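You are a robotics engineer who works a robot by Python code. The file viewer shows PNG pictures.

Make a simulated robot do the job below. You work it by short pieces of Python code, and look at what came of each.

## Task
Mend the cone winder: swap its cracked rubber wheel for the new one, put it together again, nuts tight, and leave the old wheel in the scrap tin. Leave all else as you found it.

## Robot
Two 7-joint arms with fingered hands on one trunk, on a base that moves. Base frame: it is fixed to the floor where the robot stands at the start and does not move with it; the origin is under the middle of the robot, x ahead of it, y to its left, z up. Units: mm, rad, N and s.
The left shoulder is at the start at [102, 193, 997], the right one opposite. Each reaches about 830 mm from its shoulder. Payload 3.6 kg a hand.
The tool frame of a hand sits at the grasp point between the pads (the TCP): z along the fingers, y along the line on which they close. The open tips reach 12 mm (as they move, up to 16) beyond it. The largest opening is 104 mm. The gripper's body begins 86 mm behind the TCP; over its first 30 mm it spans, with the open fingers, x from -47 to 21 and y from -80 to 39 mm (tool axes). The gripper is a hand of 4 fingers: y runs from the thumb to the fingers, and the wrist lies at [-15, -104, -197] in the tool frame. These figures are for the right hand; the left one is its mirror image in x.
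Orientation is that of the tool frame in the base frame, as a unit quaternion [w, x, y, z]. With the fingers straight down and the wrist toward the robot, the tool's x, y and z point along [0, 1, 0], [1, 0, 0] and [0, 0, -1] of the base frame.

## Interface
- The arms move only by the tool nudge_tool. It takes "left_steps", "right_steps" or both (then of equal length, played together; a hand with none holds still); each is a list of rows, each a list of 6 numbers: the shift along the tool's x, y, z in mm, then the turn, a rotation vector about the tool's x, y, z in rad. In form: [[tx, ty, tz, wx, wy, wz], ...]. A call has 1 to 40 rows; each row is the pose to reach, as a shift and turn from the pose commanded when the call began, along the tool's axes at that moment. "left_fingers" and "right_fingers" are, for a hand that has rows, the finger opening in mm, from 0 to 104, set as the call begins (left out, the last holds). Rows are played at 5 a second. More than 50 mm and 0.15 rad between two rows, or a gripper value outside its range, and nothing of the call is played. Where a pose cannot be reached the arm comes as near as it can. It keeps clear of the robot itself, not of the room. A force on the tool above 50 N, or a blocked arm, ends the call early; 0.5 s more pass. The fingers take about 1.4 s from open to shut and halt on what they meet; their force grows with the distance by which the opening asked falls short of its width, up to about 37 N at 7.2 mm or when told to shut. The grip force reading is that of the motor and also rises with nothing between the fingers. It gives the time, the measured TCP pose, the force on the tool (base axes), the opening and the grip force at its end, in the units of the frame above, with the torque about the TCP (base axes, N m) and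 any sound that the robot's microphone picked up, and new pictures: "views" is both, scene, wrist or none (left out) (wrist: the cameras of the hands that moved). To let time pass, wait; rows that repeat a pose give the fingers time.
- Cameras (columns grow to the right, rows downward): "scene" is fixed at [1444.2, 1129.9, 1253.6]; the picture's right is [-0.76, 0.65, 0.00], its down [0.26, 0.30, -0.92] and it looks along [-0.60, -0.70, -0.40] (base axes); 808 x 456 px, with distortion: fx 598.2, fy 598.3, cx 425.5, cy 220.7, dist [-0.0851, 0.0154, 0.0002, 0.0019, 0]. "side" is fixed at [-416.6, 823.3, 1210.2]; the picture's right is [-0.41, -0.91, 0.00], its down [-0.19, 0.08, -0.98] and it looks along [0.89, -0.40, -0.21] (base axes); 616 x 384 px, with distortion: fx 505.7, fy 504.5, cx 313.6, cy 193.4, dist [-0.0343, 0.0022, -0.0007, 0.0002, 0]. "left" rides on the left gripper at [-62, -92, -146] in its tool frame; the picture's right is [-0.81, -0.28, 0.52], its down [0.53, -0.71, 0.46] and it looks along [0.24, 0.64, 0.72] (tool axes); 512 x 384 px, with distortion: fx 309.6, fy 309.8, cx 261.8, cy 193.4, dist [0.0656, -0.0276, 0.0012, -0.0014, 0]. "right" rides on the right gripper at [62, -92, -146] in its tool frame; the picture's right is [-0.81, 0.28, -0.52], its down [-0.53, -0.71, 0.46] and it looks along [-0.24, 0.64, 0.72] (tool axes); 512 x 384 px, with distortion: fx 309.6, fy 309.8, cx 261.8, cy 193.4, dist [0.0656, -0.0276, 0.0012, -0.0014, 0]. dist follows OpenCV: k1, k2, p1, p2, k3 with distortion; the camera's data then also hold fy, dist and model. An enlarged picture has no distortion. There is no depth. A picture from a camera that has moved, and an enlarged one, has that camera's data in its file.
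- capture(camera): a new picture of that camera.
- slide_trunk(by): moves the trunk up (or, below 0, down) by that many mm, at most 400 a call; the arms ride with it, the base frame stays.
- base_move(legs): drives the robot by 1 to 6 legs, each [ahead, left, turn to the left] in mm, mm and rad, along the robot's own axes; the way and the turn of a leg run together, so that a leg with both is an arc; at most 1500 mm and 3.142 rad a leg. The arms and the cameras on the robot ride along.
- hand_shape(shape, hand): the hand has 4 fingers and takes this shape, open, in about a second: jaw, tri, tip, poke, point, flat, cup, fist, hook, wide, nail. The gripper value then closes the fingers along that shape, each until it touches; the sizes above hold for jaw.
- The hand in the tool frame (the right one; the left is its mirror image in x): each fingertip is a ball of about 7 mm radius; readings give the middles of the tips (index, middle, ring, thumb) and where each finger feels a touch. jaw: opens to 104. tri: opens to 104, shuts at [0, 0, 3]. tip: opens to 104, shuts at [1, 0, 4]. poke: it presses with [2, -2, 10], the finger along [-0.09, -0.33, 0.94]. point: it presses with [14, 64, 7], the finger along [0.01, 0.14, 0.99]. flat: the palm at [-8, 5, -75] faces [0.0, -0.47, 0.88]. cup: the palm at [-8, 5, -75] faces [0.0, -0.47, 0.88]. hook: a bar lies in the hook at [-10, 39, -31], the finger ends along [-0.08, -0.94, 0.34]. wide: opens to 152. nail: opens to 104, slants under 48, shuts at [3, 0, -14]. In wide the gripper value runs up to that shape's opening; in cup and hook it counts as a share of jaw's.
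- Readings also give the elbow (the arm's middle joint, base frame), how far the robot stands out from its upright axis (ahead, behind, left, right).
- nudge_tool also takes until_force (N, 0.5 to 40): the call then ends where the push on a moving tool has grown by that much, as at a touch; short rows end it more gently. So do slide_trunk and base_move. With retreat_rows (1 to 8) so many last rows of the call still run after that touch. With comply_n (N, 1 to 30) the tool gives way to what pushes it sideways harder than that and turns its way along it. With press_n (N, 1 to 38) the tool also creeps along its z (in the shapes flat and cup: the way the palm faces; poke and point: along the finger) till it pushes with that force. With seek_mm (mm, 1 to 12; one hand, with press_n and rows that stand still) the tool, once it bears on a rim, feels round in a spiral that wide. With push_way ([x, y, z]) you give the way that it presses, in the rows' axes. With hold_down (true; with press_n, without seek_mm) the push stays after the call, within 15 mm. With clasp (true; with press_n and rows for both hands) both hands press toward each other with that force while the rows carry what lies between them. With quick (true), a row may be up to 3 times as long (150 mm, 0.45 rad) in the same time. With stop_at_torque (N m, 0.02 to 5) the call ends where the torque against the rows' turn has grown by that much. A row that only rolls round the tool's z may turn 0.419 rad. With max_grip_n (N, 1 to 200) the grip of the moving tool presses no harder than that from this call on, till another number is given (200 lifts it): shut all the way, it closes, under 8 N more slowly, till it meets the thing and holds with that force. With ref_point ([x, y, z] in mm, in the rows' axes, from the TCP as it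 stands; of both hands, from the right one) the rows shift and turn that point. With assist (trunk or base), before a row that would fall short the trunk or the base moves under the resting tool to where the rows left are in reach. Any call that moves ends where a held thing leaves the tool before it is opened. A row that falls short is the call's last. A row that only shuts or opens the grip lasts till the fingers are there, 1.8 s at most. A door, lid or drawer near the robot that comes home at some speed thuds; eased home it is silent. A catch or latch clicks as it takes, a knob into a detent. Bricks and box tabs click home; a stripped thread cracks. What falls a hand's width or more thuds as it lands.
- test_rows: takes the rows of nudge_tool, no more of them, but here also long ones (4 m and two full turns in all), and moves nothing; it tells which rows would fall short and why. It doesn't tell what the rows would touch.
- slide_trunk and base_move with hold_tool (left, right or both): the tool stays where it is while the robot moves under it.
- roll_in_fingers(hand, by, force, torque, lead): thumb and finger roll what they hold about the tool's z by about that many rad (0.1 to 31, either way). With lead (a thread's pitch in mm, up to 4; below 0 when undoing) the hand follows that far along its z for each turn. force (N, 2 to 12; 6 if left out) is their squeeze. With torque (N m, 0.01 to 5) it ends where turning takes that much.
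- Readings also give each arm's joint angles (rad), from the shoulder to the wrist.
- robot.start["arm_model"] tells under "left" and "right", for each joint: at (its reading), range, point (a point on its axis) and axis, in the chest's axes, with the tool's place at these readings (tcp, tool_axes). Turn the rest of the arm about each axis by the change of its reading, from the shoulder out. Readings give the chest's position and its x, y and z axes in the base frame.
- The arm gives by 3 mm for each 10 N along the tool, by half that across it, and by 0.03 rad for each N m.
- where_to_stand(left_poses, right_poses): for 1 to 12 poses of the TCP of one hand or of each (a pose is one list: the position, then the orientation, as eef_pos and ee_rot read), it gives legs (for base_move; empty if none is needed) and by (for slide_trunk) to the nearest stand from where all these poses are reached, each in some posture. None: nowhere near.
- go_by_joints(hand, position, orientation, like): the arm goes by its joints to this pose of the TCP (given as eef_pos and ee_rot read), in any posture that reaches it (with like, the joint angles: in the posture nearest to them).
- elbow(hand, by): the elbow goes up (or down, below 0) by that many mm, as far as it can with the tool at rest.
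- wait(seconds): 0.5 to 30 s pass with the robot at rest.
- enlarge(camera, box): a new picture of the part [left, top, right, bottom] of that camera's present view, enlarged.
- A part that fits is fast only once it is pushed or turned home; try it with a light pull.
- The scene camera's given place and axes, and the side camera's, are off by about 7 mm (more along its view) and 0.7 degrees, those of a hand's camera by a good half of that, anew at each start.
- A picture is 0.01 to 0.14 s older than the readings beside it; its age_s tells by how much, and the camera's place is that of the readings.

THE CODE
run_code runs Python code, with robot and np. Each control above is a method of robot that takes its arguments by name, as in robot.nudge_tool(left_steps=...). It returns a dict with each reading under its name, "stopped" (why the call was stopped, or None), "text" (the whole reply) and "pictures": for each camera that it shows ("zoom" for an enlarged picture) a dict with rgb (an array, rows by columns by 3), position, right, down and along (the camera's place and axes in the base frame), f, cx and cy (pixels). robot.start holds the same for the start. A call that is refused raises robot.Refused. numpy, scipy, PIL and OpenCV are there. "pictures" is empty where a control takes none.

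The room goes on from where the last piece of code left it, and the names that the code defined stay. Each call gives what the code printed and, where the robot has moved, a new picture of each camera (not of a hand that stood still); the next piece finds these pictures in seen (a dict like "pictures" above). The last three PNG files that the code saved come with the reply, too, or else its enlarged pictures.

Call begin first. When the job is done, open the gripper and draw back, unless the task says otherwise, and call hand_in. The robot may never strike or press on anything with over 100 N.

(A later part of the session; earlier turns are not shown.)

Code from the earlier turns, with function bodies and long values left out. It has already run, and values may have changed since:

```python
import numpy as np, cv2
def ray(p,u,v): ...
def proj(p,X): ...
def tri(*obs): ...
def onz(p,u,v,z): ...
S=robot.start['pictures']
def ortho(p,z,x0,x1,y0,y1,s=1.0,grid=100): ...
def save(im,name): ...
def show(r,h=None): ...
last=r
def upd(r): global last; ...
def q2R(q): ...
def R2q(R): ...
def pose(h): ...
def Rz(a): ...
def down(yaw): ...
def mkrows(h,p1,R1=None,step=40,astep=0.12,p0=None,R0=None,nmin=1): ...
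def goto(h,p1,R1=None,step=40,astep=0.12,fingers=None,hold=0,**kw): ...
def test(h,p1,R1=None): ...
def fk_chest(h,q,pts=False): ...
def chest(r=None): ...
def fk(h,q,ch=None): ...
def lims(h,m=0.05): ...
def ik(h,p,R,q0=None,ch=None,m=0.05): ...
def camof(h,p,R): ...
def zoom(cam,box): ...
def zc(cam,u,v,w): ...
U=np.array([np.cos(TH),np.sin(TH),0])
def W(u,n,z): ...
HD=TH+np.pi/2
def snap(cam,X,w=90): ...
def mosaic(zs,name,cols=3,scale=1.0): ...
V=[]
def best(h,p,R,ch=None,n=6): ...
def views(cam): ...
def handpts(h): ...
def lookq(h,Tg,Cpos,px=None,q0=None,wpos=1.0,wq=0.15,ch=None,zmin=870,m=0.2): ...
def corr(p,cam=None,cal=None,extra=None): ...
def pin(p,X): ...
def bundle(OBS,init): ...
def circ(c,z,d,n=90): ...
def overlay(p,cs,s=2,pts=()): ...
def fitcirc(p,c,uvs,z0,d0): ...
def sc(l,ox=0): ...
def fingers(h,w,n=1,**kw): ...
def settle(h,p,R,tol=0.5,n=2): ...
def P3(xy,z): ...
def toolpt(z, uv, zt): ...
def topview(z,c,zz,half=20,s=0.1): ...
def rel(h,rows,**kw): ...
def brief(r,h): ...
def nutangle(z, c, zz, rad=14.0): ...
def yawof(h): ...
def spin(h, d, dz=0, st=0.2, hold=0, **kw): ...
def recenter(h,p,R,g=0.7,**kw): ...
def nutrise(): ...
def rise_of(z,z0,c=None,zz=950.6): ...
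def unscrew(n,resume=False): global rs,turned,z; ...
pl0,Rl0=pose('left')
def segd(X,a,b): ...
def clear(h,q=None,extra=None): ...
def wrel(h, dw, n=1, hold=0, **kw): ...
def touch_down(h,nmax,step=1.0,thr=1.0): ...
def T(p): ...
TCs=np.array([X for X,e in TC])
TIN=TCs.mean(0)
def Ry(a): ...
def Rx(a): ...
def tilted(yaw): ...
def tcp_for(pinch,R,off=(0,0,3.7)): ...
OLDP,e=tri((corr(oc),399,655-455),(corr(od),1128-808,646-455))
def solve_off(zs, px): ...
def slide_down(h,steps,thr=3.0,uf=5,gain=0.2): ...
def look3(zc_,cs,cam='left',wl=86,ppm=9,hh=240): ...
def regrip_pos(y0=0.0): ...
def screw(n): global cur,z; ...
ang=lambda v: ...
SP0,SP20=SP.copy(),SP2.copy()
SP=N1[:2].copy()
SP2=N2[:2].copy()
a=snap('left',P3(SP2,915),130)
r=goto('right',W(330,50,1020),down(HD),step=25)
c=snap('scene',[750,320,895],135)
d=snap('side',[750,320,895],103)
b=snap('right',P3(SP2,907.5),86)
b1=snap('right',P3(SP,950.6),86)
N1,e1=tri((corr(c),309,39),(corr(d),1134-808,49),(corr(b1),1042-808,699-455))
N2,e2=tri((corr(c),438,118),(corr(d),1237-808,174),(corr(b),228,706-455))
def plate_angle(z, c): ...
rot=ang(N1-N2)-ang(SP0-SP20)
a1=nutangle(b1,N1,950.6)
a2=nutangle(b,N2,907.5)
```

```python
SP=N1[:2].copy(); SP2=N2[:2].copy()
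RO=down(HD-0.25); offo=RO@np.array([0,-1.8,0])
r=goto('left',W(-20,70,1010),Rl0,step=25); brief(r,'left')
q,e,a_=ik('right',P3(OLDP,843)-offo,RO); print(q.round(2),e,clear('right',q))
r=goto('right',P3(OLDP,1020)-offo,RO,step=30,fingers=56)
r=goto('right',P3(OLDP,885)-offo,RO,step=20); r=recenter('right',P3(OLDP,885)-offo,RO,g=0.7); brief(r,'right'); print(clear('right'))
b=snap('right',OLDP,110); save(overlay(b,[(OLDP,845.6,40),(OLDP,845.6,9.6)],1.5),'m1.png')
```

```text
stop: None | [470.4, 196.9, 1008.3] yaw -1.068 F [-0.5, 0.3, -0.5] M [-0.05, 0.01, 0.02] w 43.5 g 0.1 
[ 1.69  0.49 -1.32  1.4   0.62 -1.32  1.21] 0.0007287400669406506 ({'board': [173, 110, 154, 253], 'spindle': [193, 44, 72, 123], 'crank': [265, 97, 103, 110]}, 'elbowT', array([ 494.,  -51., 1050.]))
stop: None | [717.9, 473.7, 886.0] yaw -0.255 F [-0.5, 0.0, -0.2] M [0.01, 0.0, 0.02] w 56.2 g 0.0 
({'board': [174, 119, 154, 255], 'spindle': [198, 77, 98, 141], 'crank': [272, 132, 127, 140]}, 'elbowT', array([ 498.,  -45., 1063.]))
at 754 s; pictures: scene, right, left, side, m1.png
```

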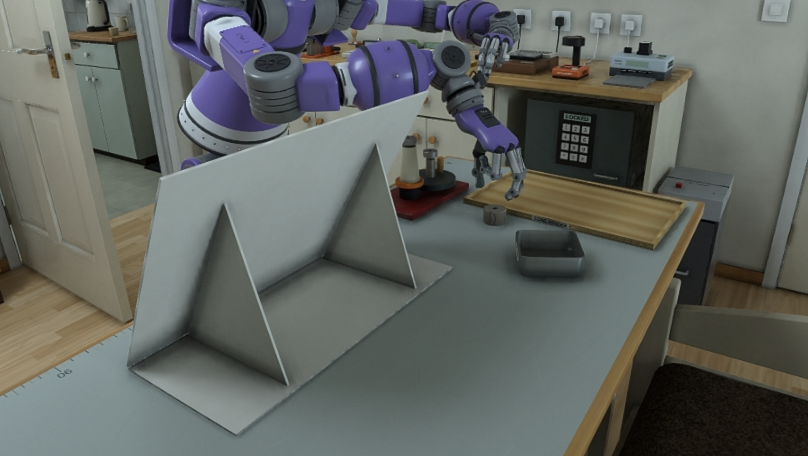

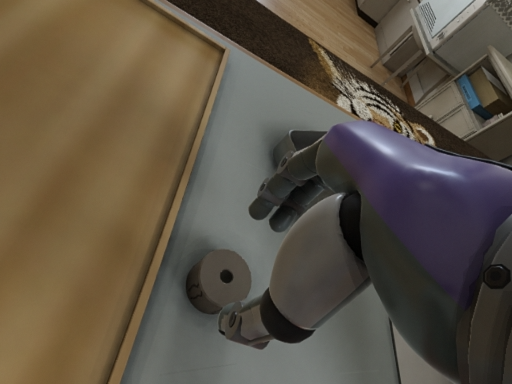

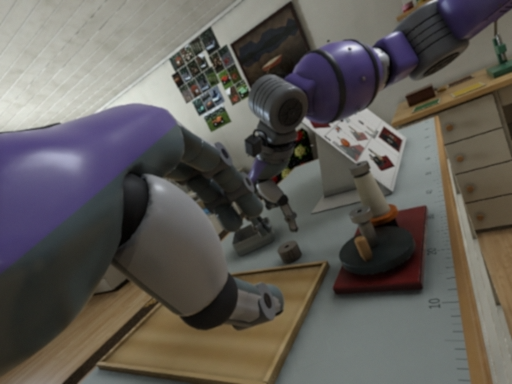

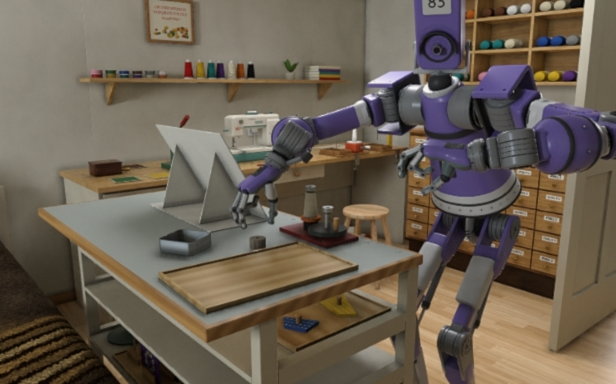

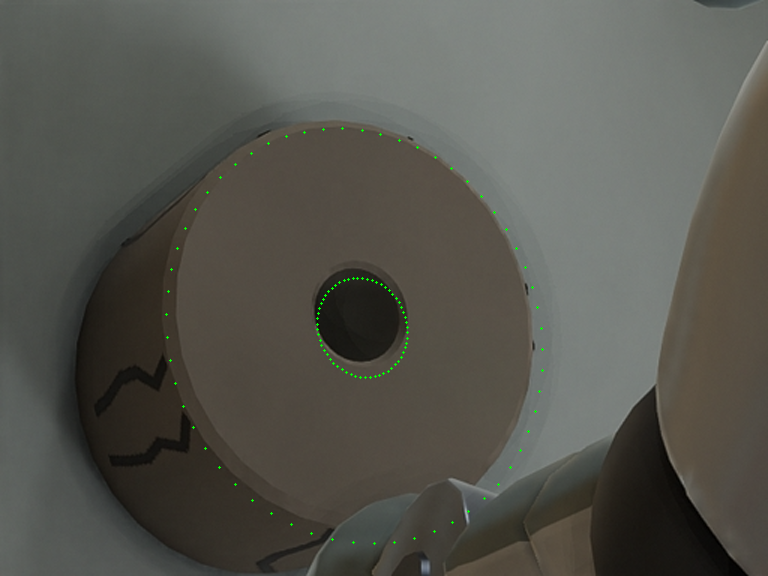

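```python
t=toolpt(b,(359/1.5,315/1.5),885.5-845.6); print(t)
r=rel('right',[[t[0],t[1]+1.8,z,0,0,0] for z in (0,8,16,24,30,36,40,43,43,43)],until_force=3); brief(r,'right')
r=fingers('right',0,n=4,max_grip_n=10); brief(r,'right'); print(r['right_fingertips'],r['right_touch'])
r=wrel('right',[0,0,20],n=4,hold=2); brief(r,'right')
r=wrel('right',[0,0,90],n=4); brief(r,'right')
r=upd(robot.base_move(legs=[[55,0,0]])); show(r); print(T(list(r['robot x, y, heading'][:2])+[0]))
for z in (843,900,950):
    q,e,a_=ik('right',P3(TIN,z),RO,m=0.1); print(q.round(2),round(e,1),clear('right',q))
print(test('right',P3(TIN,930),RO))
```

```text
[ 0.4  1.1 39.9]
stop: None | [719.7, 479.1, 840.1] yaw -0.255 F [0.03, 0.06, -0.06] M [0.03, 0.03, 0.04] w 56.2 g 0.0 
stop: None | [719.7, 479.1, 840.1] yaw -0.255 F [-0.15, -0.01, 0.01] M [0.01, 0.0, -0.01] w 32.0 g 8.4 
[[9.8, 21.6, 3.6], [-9.5, 22.4, 4.0], [-25.5, -5.6, -61.7], [-0.3, -26.4, 2.1]] [[6.4, 18.1, 3.8], [-6.9, 17.0, 3.7], None, [0.4, -19.3, 2.9]]
stop: None | [718.8, 480.2, 860.7] yaw -0.255 F [0.0, 0.69, -0.2] M [0.01, 0.0, -0.03] w 31.5 g 10.5 
stop: None | [718.2, 478.5, 951.6] yaw -0.255 F [-0.1, 0.0, 0.2] M [-0.03, -0.01, -0.02] w 31.5 g 9.8 
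stopped: None | clock 762.8 | base [788.6, -132.2, 1.891]
left [453.6, 250.1, 1007.5] [0.215, 0.381, 0.86, 0.263] F [-0.1, -0.2, -0.7] M [-0.02, -0.02, 0.01] w 43.5 g 0.1 elb [275.6, -142.8, 1108.0]
right [701.8, 532.4, 950.6] [0.0, -0.025, 1.0, 0.0] F [-0.6, 0.3, 0.5] M [-0.02, 0.0, 0.01] w 31.2 g 10.4 elb [979.9, 305.4, 1093.5]
[ 184.  -343.3    0. ]
[ 1.75  0.44 -1.23  0.87  0.77 -1.03  0.8 ] 0.0 ({'board': [123, 10, 78, 190], 'spindle': [162, 121, 201, 226], 'crank': [239, 195, 246, 245]}, 'elbowT', array([ 480.,   16., 1065.]))
[ 1.82  0.48 -1.2   0.95  0.8  -1.15  0.78] 0.0 ({'board': [132, 17, 71, 177], 'spindle': [182, 150, 229, 242], 'crank': [260, 224, 276, 268]}, 'elbowT', array([ 490.,   19., 1089.]))
[ 1.9   0.48 -1.18  0.98  0.83 -1.24  0.75] 0.0 ({'board': [140, 30, 84, 174], 'spindle': [197, 175, 259, 265], 'crank': [274, 249, 304, 295]}, 'elbowT', array([ 492.,   22., 1111.]))
every row is in reach
right fingertips at the last pose, as now bent (base frame): [[764.0, 659.0, 927.0], [781.0, 659.0, 927.0], [800.0, 634.0, 997.0], [777.0, 611.0, 928.0]]
at 763 s; pictures: scene, right, left, side
```

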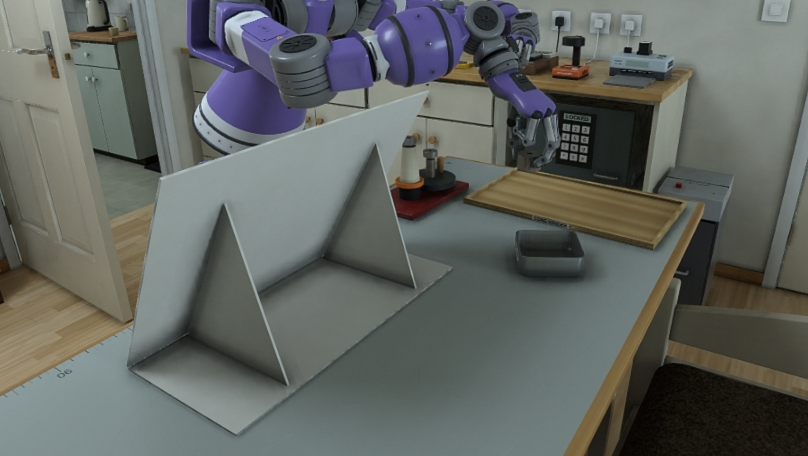

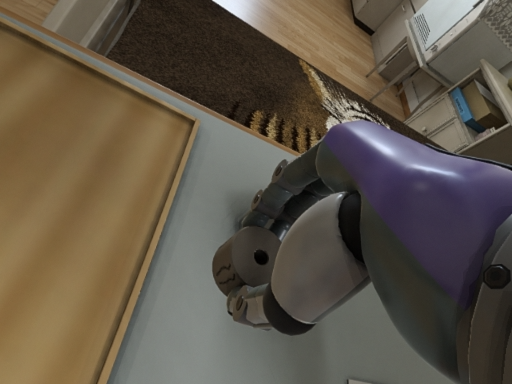

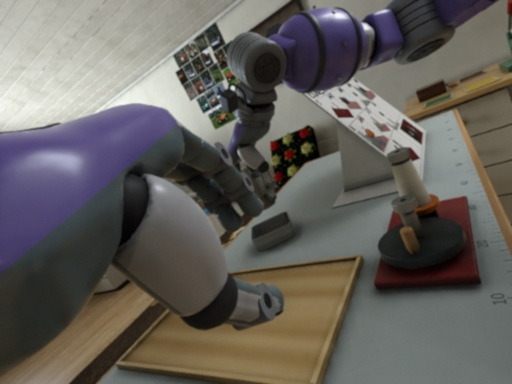

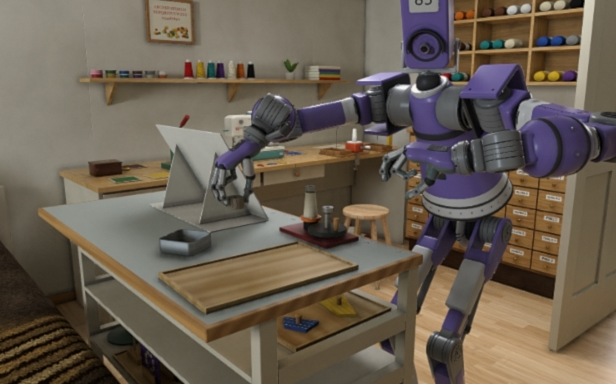

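```python
import copy
keep=last
for du in (100,150,200):
  for yaw,tl in ((-0.25,0),(-0.35,-0.1)):
    last=dict(keep); last['chest position']=list(np.array(keep['chest position'])-U*du)
    R=down(HD+yaw)@Ry(tl)
    q,e,a_=ik('right',P3(TIN,843),R,m=0.1); print(du,yaw,tl,q.round(2),round(e,1),clear('right',q))
last=keep
```

```text
100 -0.25 0 [ 1.74  0.55 -1.16  0.75  0.9  -0.93  0.53] 0.0 ({'board': [150, 33, 78, 190], 'spindle': [121, 92, 201, 226], 'crank': [193, 167, 246, 245]}, 'elbowT', array([ 412.,    4., 1069.]))
100 -0.35 -0.1 [ 1.77  0.49 -1.23  0.71  0.78 -1.01  0.68] 0.0 ({'board': [152, 58, 106, 216], 'spindle': [111, 83, 201, 238], 'crank': [181, 155, 238, 250]}, 'elbowT', array([ 394.,   14., 1075.]))
150 -0.25 0 [ 1.75  0.55 -1.09  0.58  0.97 -0.87  0.33] 0.0 ({'board': [174, 46, 78, 190], 'spindle': [101, 75, 201, 226], 'crank': [165, 146, 246, 245]}, 'elbowT', array([ 363.,    5., 1074.]))
150 -0.35 -0.1 [ 1.78  0.51 -1.19  0.57  0.84 -0.93  0.52] 0.0 ({'board': [178, 72, 106, 216], 'spindle': [97, 71, 201, 238], 'crank': [158, 137, 238, 250]}, 'elbowT', array([ 349.,   12., 1079.]))
200 -0.25 0 [ 1.82  0.45 -0.94  0.19  1.05 -0.78 -0.04] 2.5 ({'board': [220, 58, 77, 190], 'spindle': [102, 73, 197, 222], 'crank': [144, 128, 242, 242]}, 'elbowT', array([ 287.,   21., 1094.]))
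200 -0.35 -0.1 [ 1.84  0.41 -1.07  0.19  0.92 -0.79  0.2 ] 1.4 ({'board': [228, 86, 106, 215], 'spindle': [103, 75, 198, 235], 'crank': [139, 122, 236, 248]}, 'elbowT', array([ 272.,   26., 1094.]))
at 763 s; pictures: none, as the robot has not moved
```

```python
r=upd(robot.base_move(legs=[[0,120,0]])); show(r); print(T(list(r['robot x, y, heading'][:2])+[0]))
RO2=down(HD-0.3)@Ry(-0.1)
pt=lambda z: tcp_for(P3(TIN,z),RO2,(0,2.0,3.7))
print(test('right',pt(920),RO2))
r=goto('right',pt(940),RO2,step=20,until_force=5); brief(r,'right'); print(clear('right'))
r=goto('right',pt(885),RO2,step=12,until_force=4); r=recenter('right',pt(885),RO2,g=0.7); brief(r,'right'); print(clear('right'))
c=snap('scene',P3(TIN,865),135); d=snap('side',P3(TIN,865),103); b=dict(robot.capture(camera='right')['pictures']['right'],cam='right')
mosaic([c,d,overlay(b,[],1,list(TCs))],'m1.png',2)
```

```text
stopped: None | clock 764.4 | base [671.2, -176.4, 1.891]
left [333.8, 209.7, 1008.8] [0.216, 0.381, 0.86, 0.263] F [-0.7, 0.7, -0.9] M [-0.02, 0.0, 0.02] w 43.5 g 0.0 elb [155.6, -182.6, 1111.7]
right [581.8, 491.4, 951.6] [0.001, -0.025, 1.0, 0.001] F [-0.4, -0.2, -0.7] M [0.0, 0.0, 0.0] w 31.3 g 9.9 elb [858.2, 266.2, 1097.2]
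[  58.7 -350.2    0. ]
every row is in reach
right fingertips at the last pose, as now bent (base frame): [[767.0, 658.0, 918.0], [784.0, 658.0, 920.0], [794.0, 633.0, 991.0], [776.0, 610.0, 920.0]]
stop: None | [776.2, 636.9, 942.4] yaw -0.303 F [-0.2, 0.2, -0.9] M [0.03, 0.01, 0.01] w 31.3 g 9.9 
({'board': [177, 69, 102, 191], 'spindle': [147, 134, 253, 264], 'crank': [213, 202, 295, 289]}, 'elbowT', array([ 393.,    8., 1117.]))
stop: None | [773.2, 635.3, 888.4] yaw -0.303 F [0.4, -0.1, -0.3] M [-0.01, 0.02, -0.02] w 31.3 g 9.8 
({'board': [170, 62, 96, 200], 'spindle': [127, 105, 220, 242], 'crank': [194, 174, 262, 260]}, 'elbowT', array([ 387.,    7., 1095.]))
at 778 s; pictures: scene, right, left, side, m1.png
```

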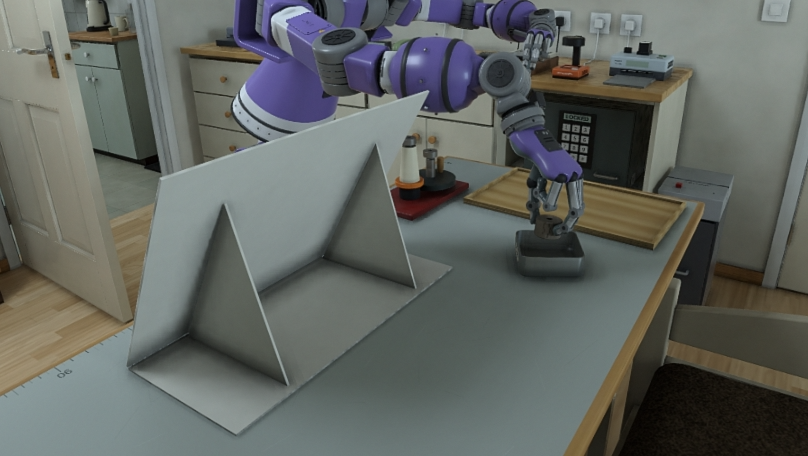

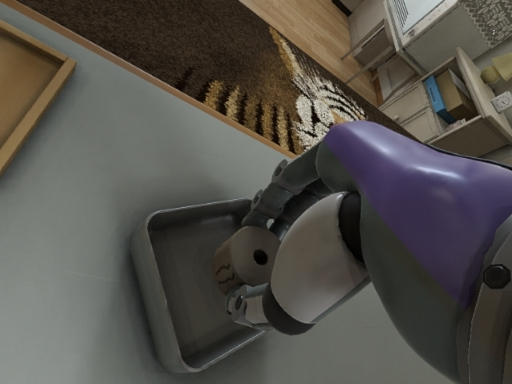

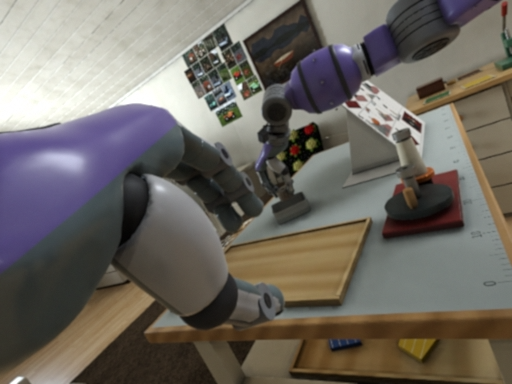

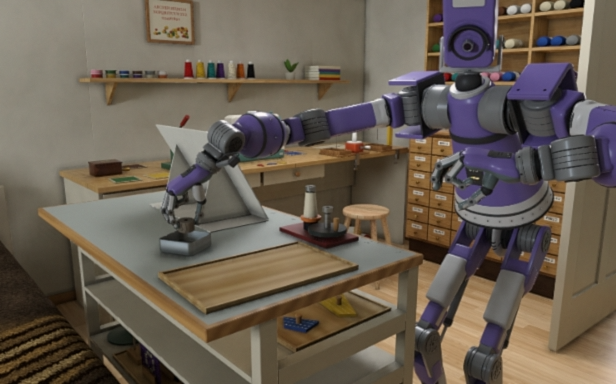

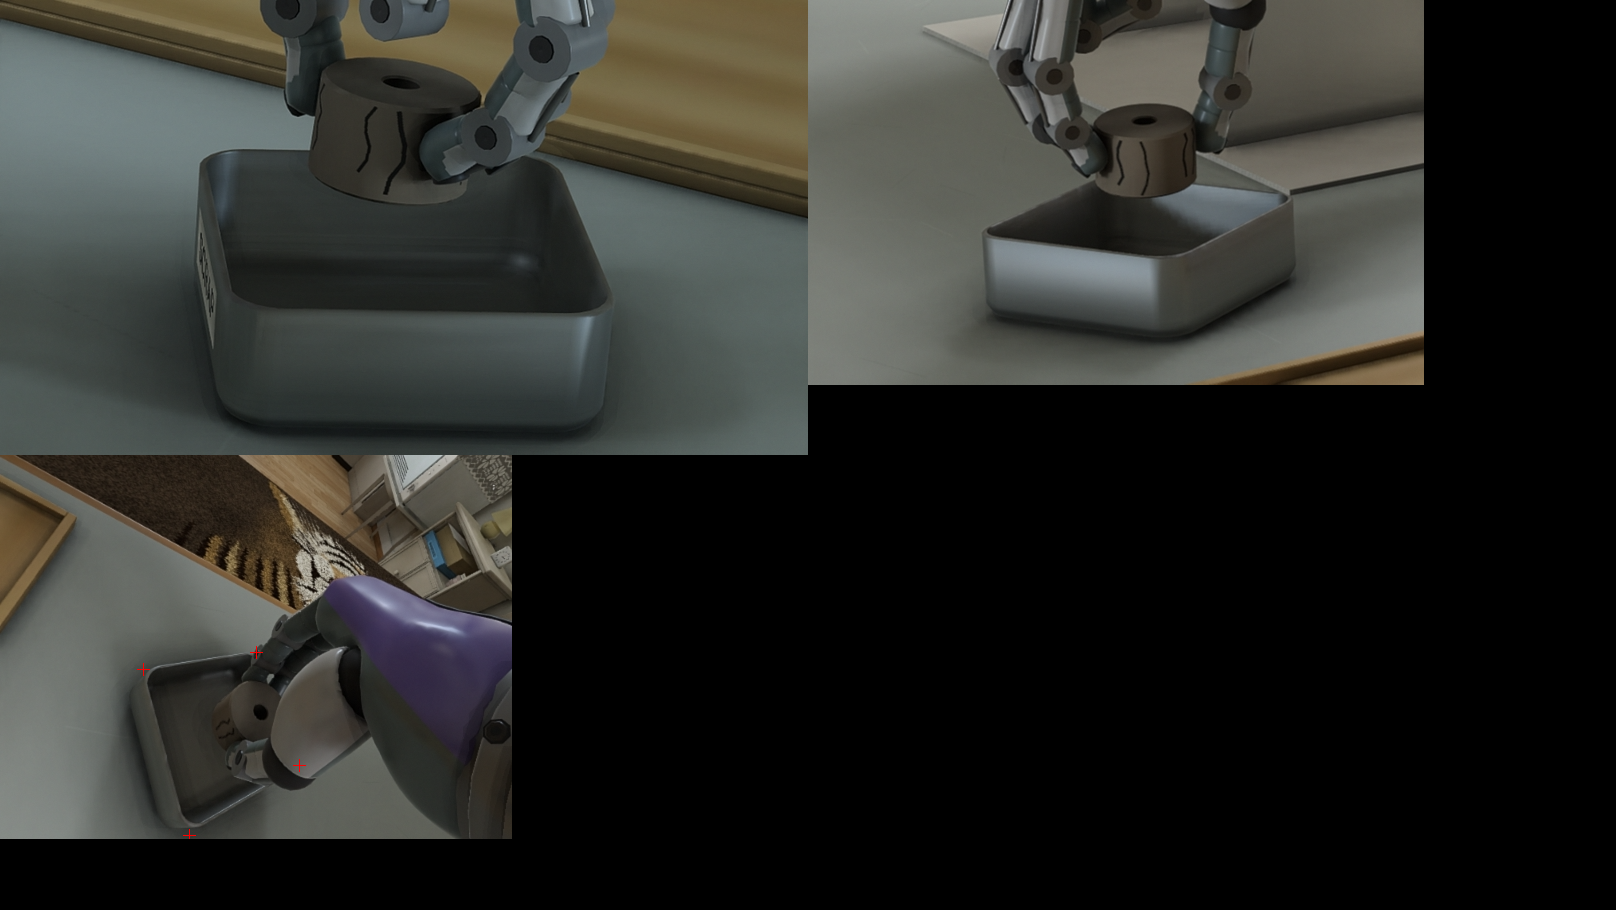

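```python
r=wrel('right',[0,0,-36],n=9,hold=3,until_force=2.5); brief(r,'right')
if not r['stopped']: print(touch_down('right',9,step=1.3,thr=0.6))
print(clear('right'),last.get('right_touch'))
c=snap('scene',P3(TIN,855),135); d=snap('side',P3(TIN,855),103)
mosaic([c,d],'m1.png',2)
```

```text
stop: None | [772.5, 634.8, 852.8] yaw -0.303 F [-0.09, -0.34, -0.48] M [0.0, 0.01, 0.04] w 31.3 g 9.6 
stop: None | [773.3, 634.8, 850.2] yaw -0.303 F [0.27, -0.12, -0.45] M [0.03, 0.0, 0.02] w 31.3 g 10.3 
stop: None | [774.1, 635.7, 850.4] yaw -0.303 F [-0.09, 0.3, 0.01] M [0.01, 0.02, 0.01] w 31.3 g 9.6 
stop: None | [774.4, 636.2, 847.8] yaw -0.303 F [-0.03, 0.03, -0.27] M [0.0, 0.03, -0.02] w 31.3 g 10.2 
stop: None | [774.0, 635.5, 848.1] yaw -0.303 F [-0.06, -0.1, -0.28] M [0.04, 0.03, 0.0] w 31.2 g 10.2 
stop: None | [774.1, 635.5, 845.5] yaw -0.303 F [-0.13, 0.04, -0.07] M [0.01, -0.01, 0.01] w 30.9 g 10.5 
stop: None | [774.7, 635.6, 844.3] yaw -0.303 F [0.55, 0.25, 0.76] M [0.02, 0.03, 0.02] w 30.8 g 10.3 
True
({'board': [166, 62, 101, 210], 'spindle': [107, 78, 198, 230], 'crank': [173, 148, 237, 244]}, 'elbowT', array([ 376.,    7., 1076.])) [[6.5, 17.9, 4.5], [-6.6, 18.7, 4.0], None, [0.4, -19.6, 2.6]]
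at 787 s; pictures: scene, right, side, m1.png
```

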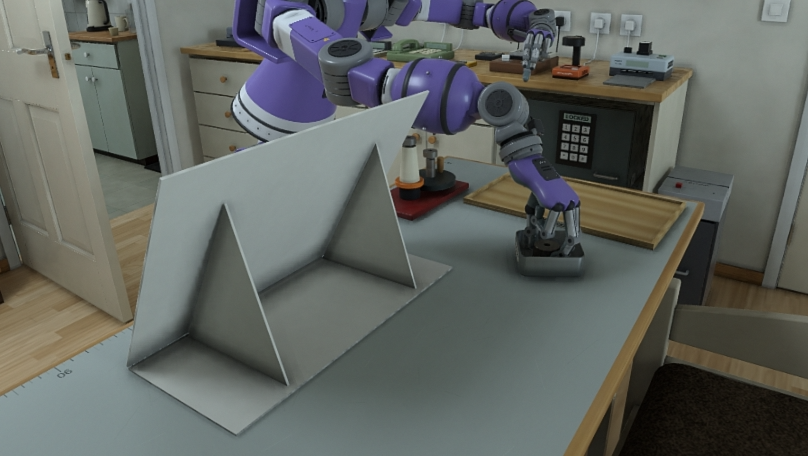

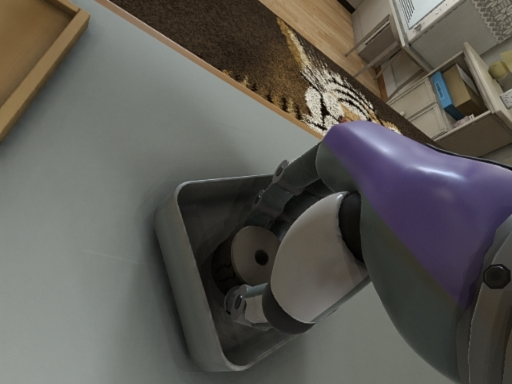

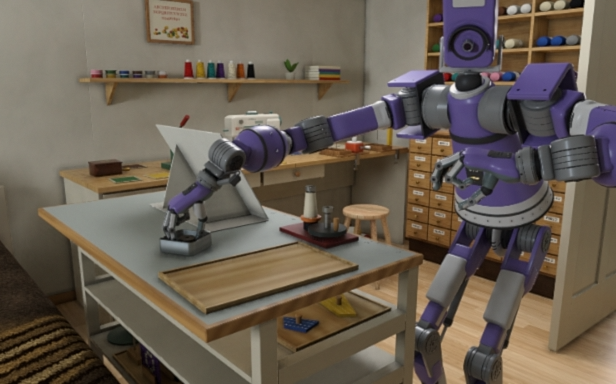

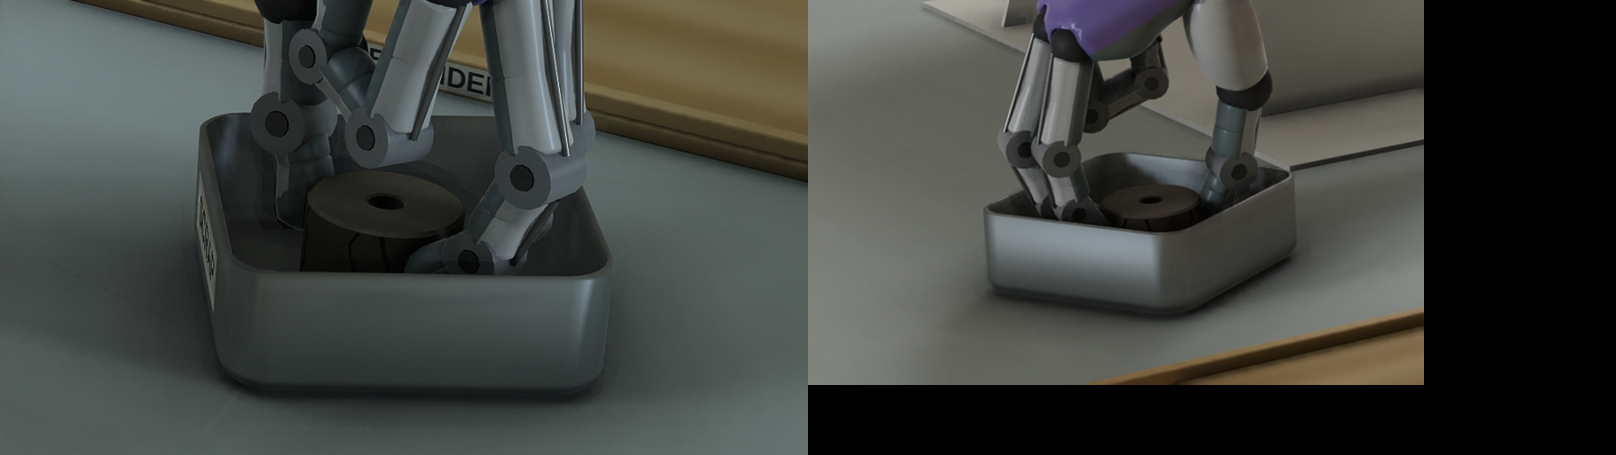

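```python
r=fingers('right',46,n=2); brief(r,'right'); print(r.get('right_touch'))
r=wrel('right',[0,0,40],n=8,until_force=3); brief(r,'right')
r=wrel('right',[0,0,90],n=4); brief(r,'right')
tb=snap('right',P3(TIN,840),200)
r=goto('right',W(270,260,1040),down(HD-0.2),step=25); brief(r,'right'); print(clear('right'))
r=goto('right',W(330,20,1080),down(HD+0.1),step=25,fingers=104); brief(r,'right'); print(clear('right'))
c=snap('scene',[755,315,885],135); c2=snap('scene',P3(TIN,855),135); b=snap('right',[750,305,880],200); d=snap('side',[750,305,885],103)
mosaic([c,c2,b,d],'m1.png',2); save(tb['rgb'],'m2.png')
s0=S['scene']['rgb'].astype(int); s1=robot.capture(camera='scene')['pictures']['scene']['rgb'].astype(int)
save(np.clip(np.abs(s1-s0)*3,0,255).astype(np.uint8),'m3.png')
```

```text
stop: None | [774.6, 635.4, 843.9] yaw -0.303 F [0.09, 0.18, 0.45] M [-0.02, 0.02, -0.03] w 44.7 g 0.1 
None
stop: None | [773.5, 636.3, 885.7] yaw -0.303 F [-0.5, -0.2, -0.1] M [-0.02, -0.03, -0.01] w 44.8 g 0.1 
stop: None | [772.8, 637.5, 972.6] yaw -0.301 F [1.2, 0.1, 0.9] M [-0.01, -0.03, -0.01] w 44.8 g 0.1 
stop: None | [691.8, 465.0, 1043.8] yaw -0.197 F [0.4, -0.9, -0.2] M [-0.05, -0.04, 0.01] w 44.8 g 0.0 
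({'board': [204, 183, 187, 305], 'spindle': [210, 186, 202, 267], 'crank': [278, 246, 229, 280]}, 'elbowT', array([ 459.,  -36., 1133.]))
stop: None | [817.2, 260.2, 1080.3] yaw 0.098 F [1.0, -0.4, -0.5] M [0.01, 0.0, 0.02] w 101.4 g 0.1 
({'board': [408, 335, 250, 384], 'spindle': [352, 311, 196, 304], 'crank': [387, 361, 247, 339]}, 'elbowT', array([ 564., -252., 1173.]))
at 796 s; pictures: scene, right, side, m1.png, m2.png, m3.png
```

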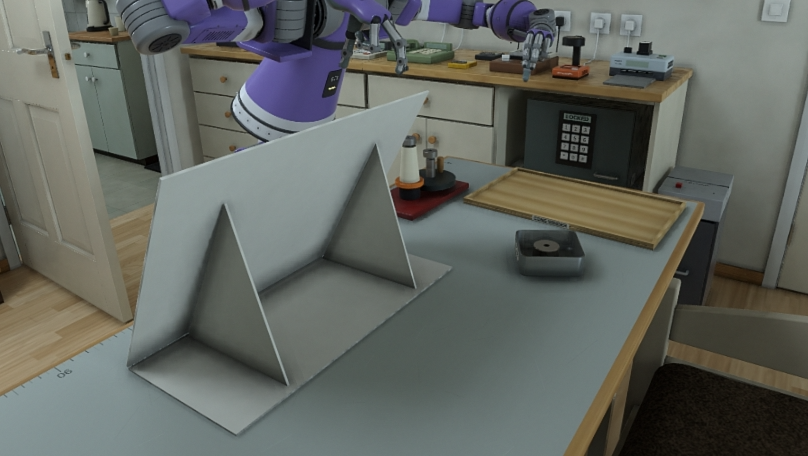

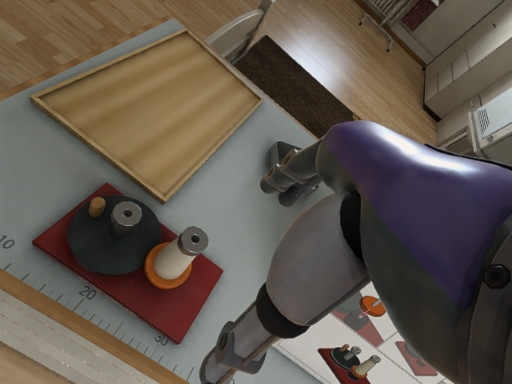

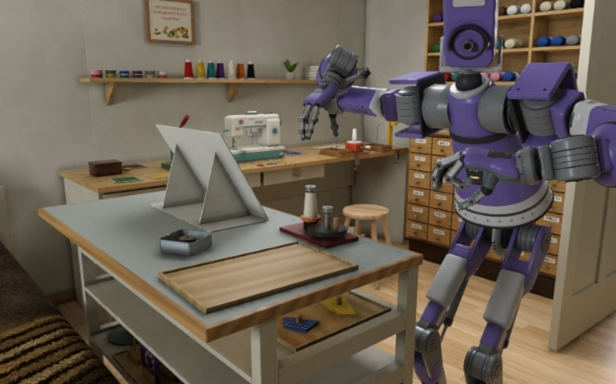

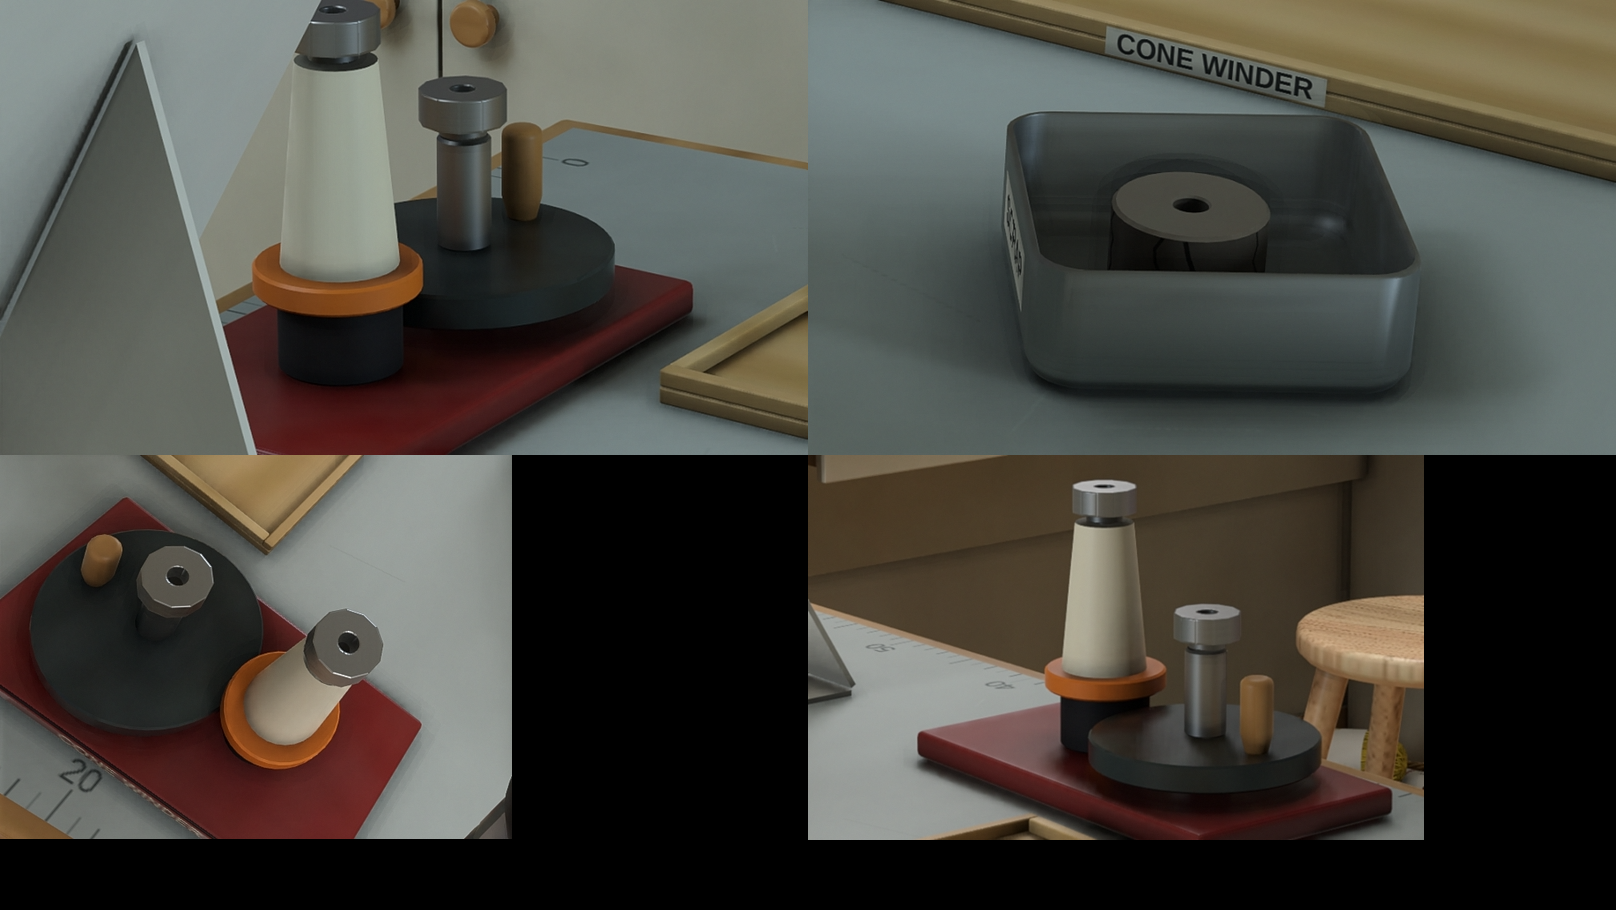

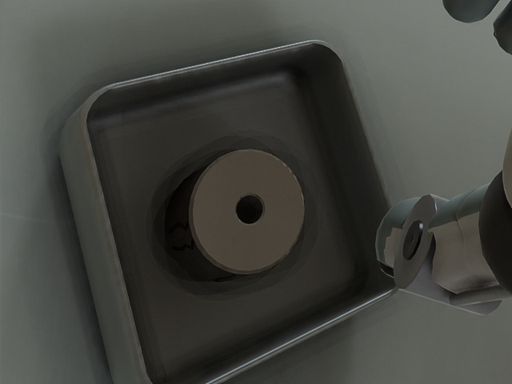

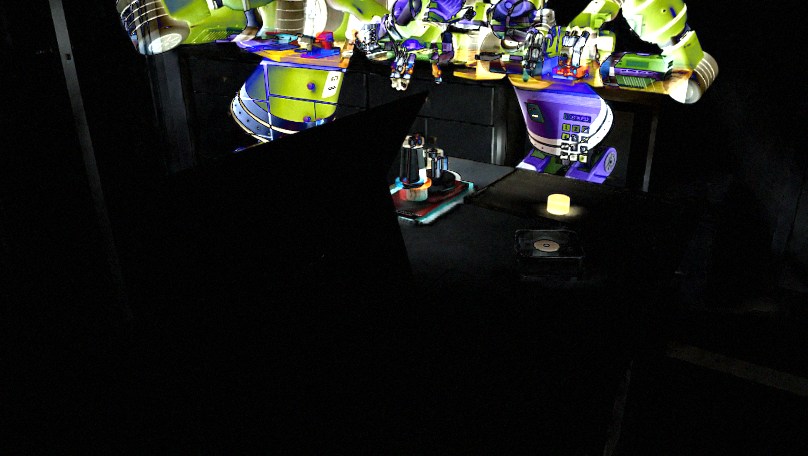

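```python
r=fingers('left',104)
r=upd(robot.base_move(legs=[[-170,0,0]])); show(r)
r=upd(robot.wait(seconds=2))
c=snap('scene',[755,315,890],150); save(c['rgb'],'m1.png')
```

```text
stopped: None | clock 803.1 | base [729.6, -338.3, 1.899]
left [388.7, 45.2, 1009.2] [0.215, 0.381, 0.86, 0.262] F [-0.8, 1.3, -0.7] M [0.02, -0.02, 0.0] w 98.7 g 0.0 elb [212.9, -347.8, 1110.3]
right [871.2, 96.6, 1079.4] [-0.003, -0.201, 0.979, 0.0] F [0.2, -0.1, -0.7] M [-0.01, -0.01, 0.02] w 101.4 g 0.1 elb [1180.5, -97.4, 1169.6]
at 805 s; pictures: scene, right, left, side, m1.png
```

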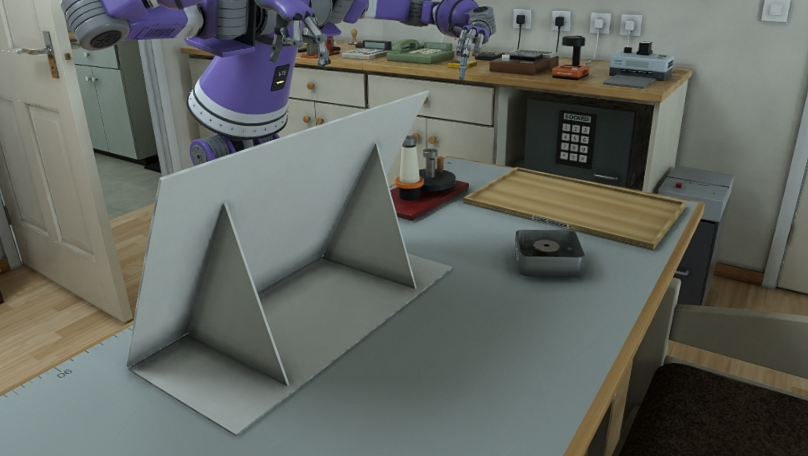

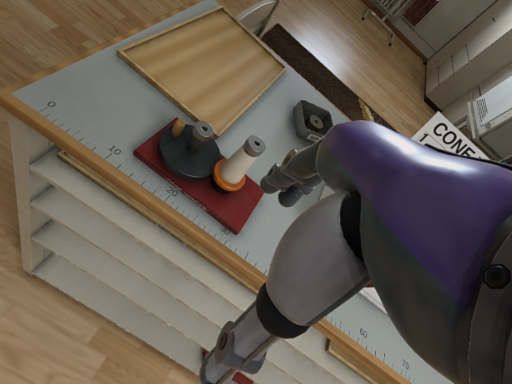

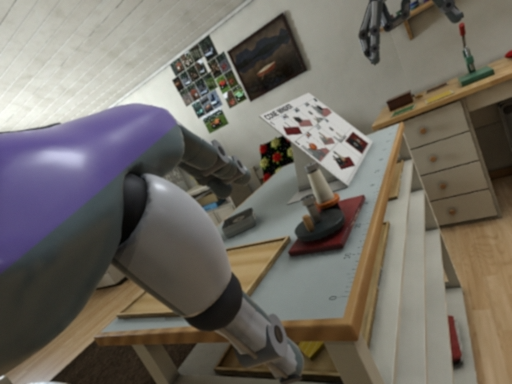

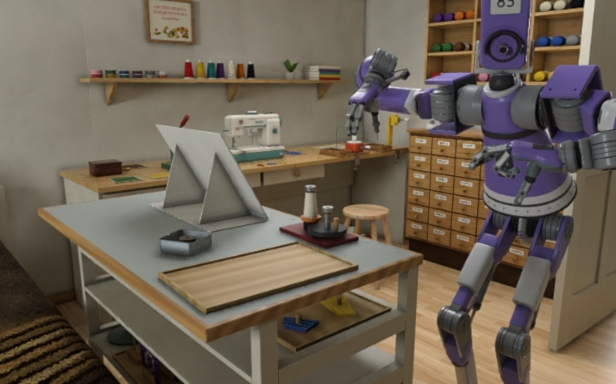

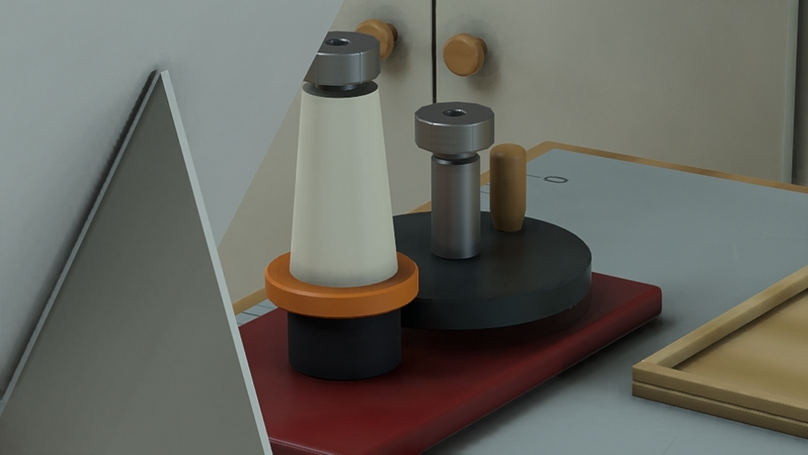

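Request:
hand_in()

```text
Handed in.
```

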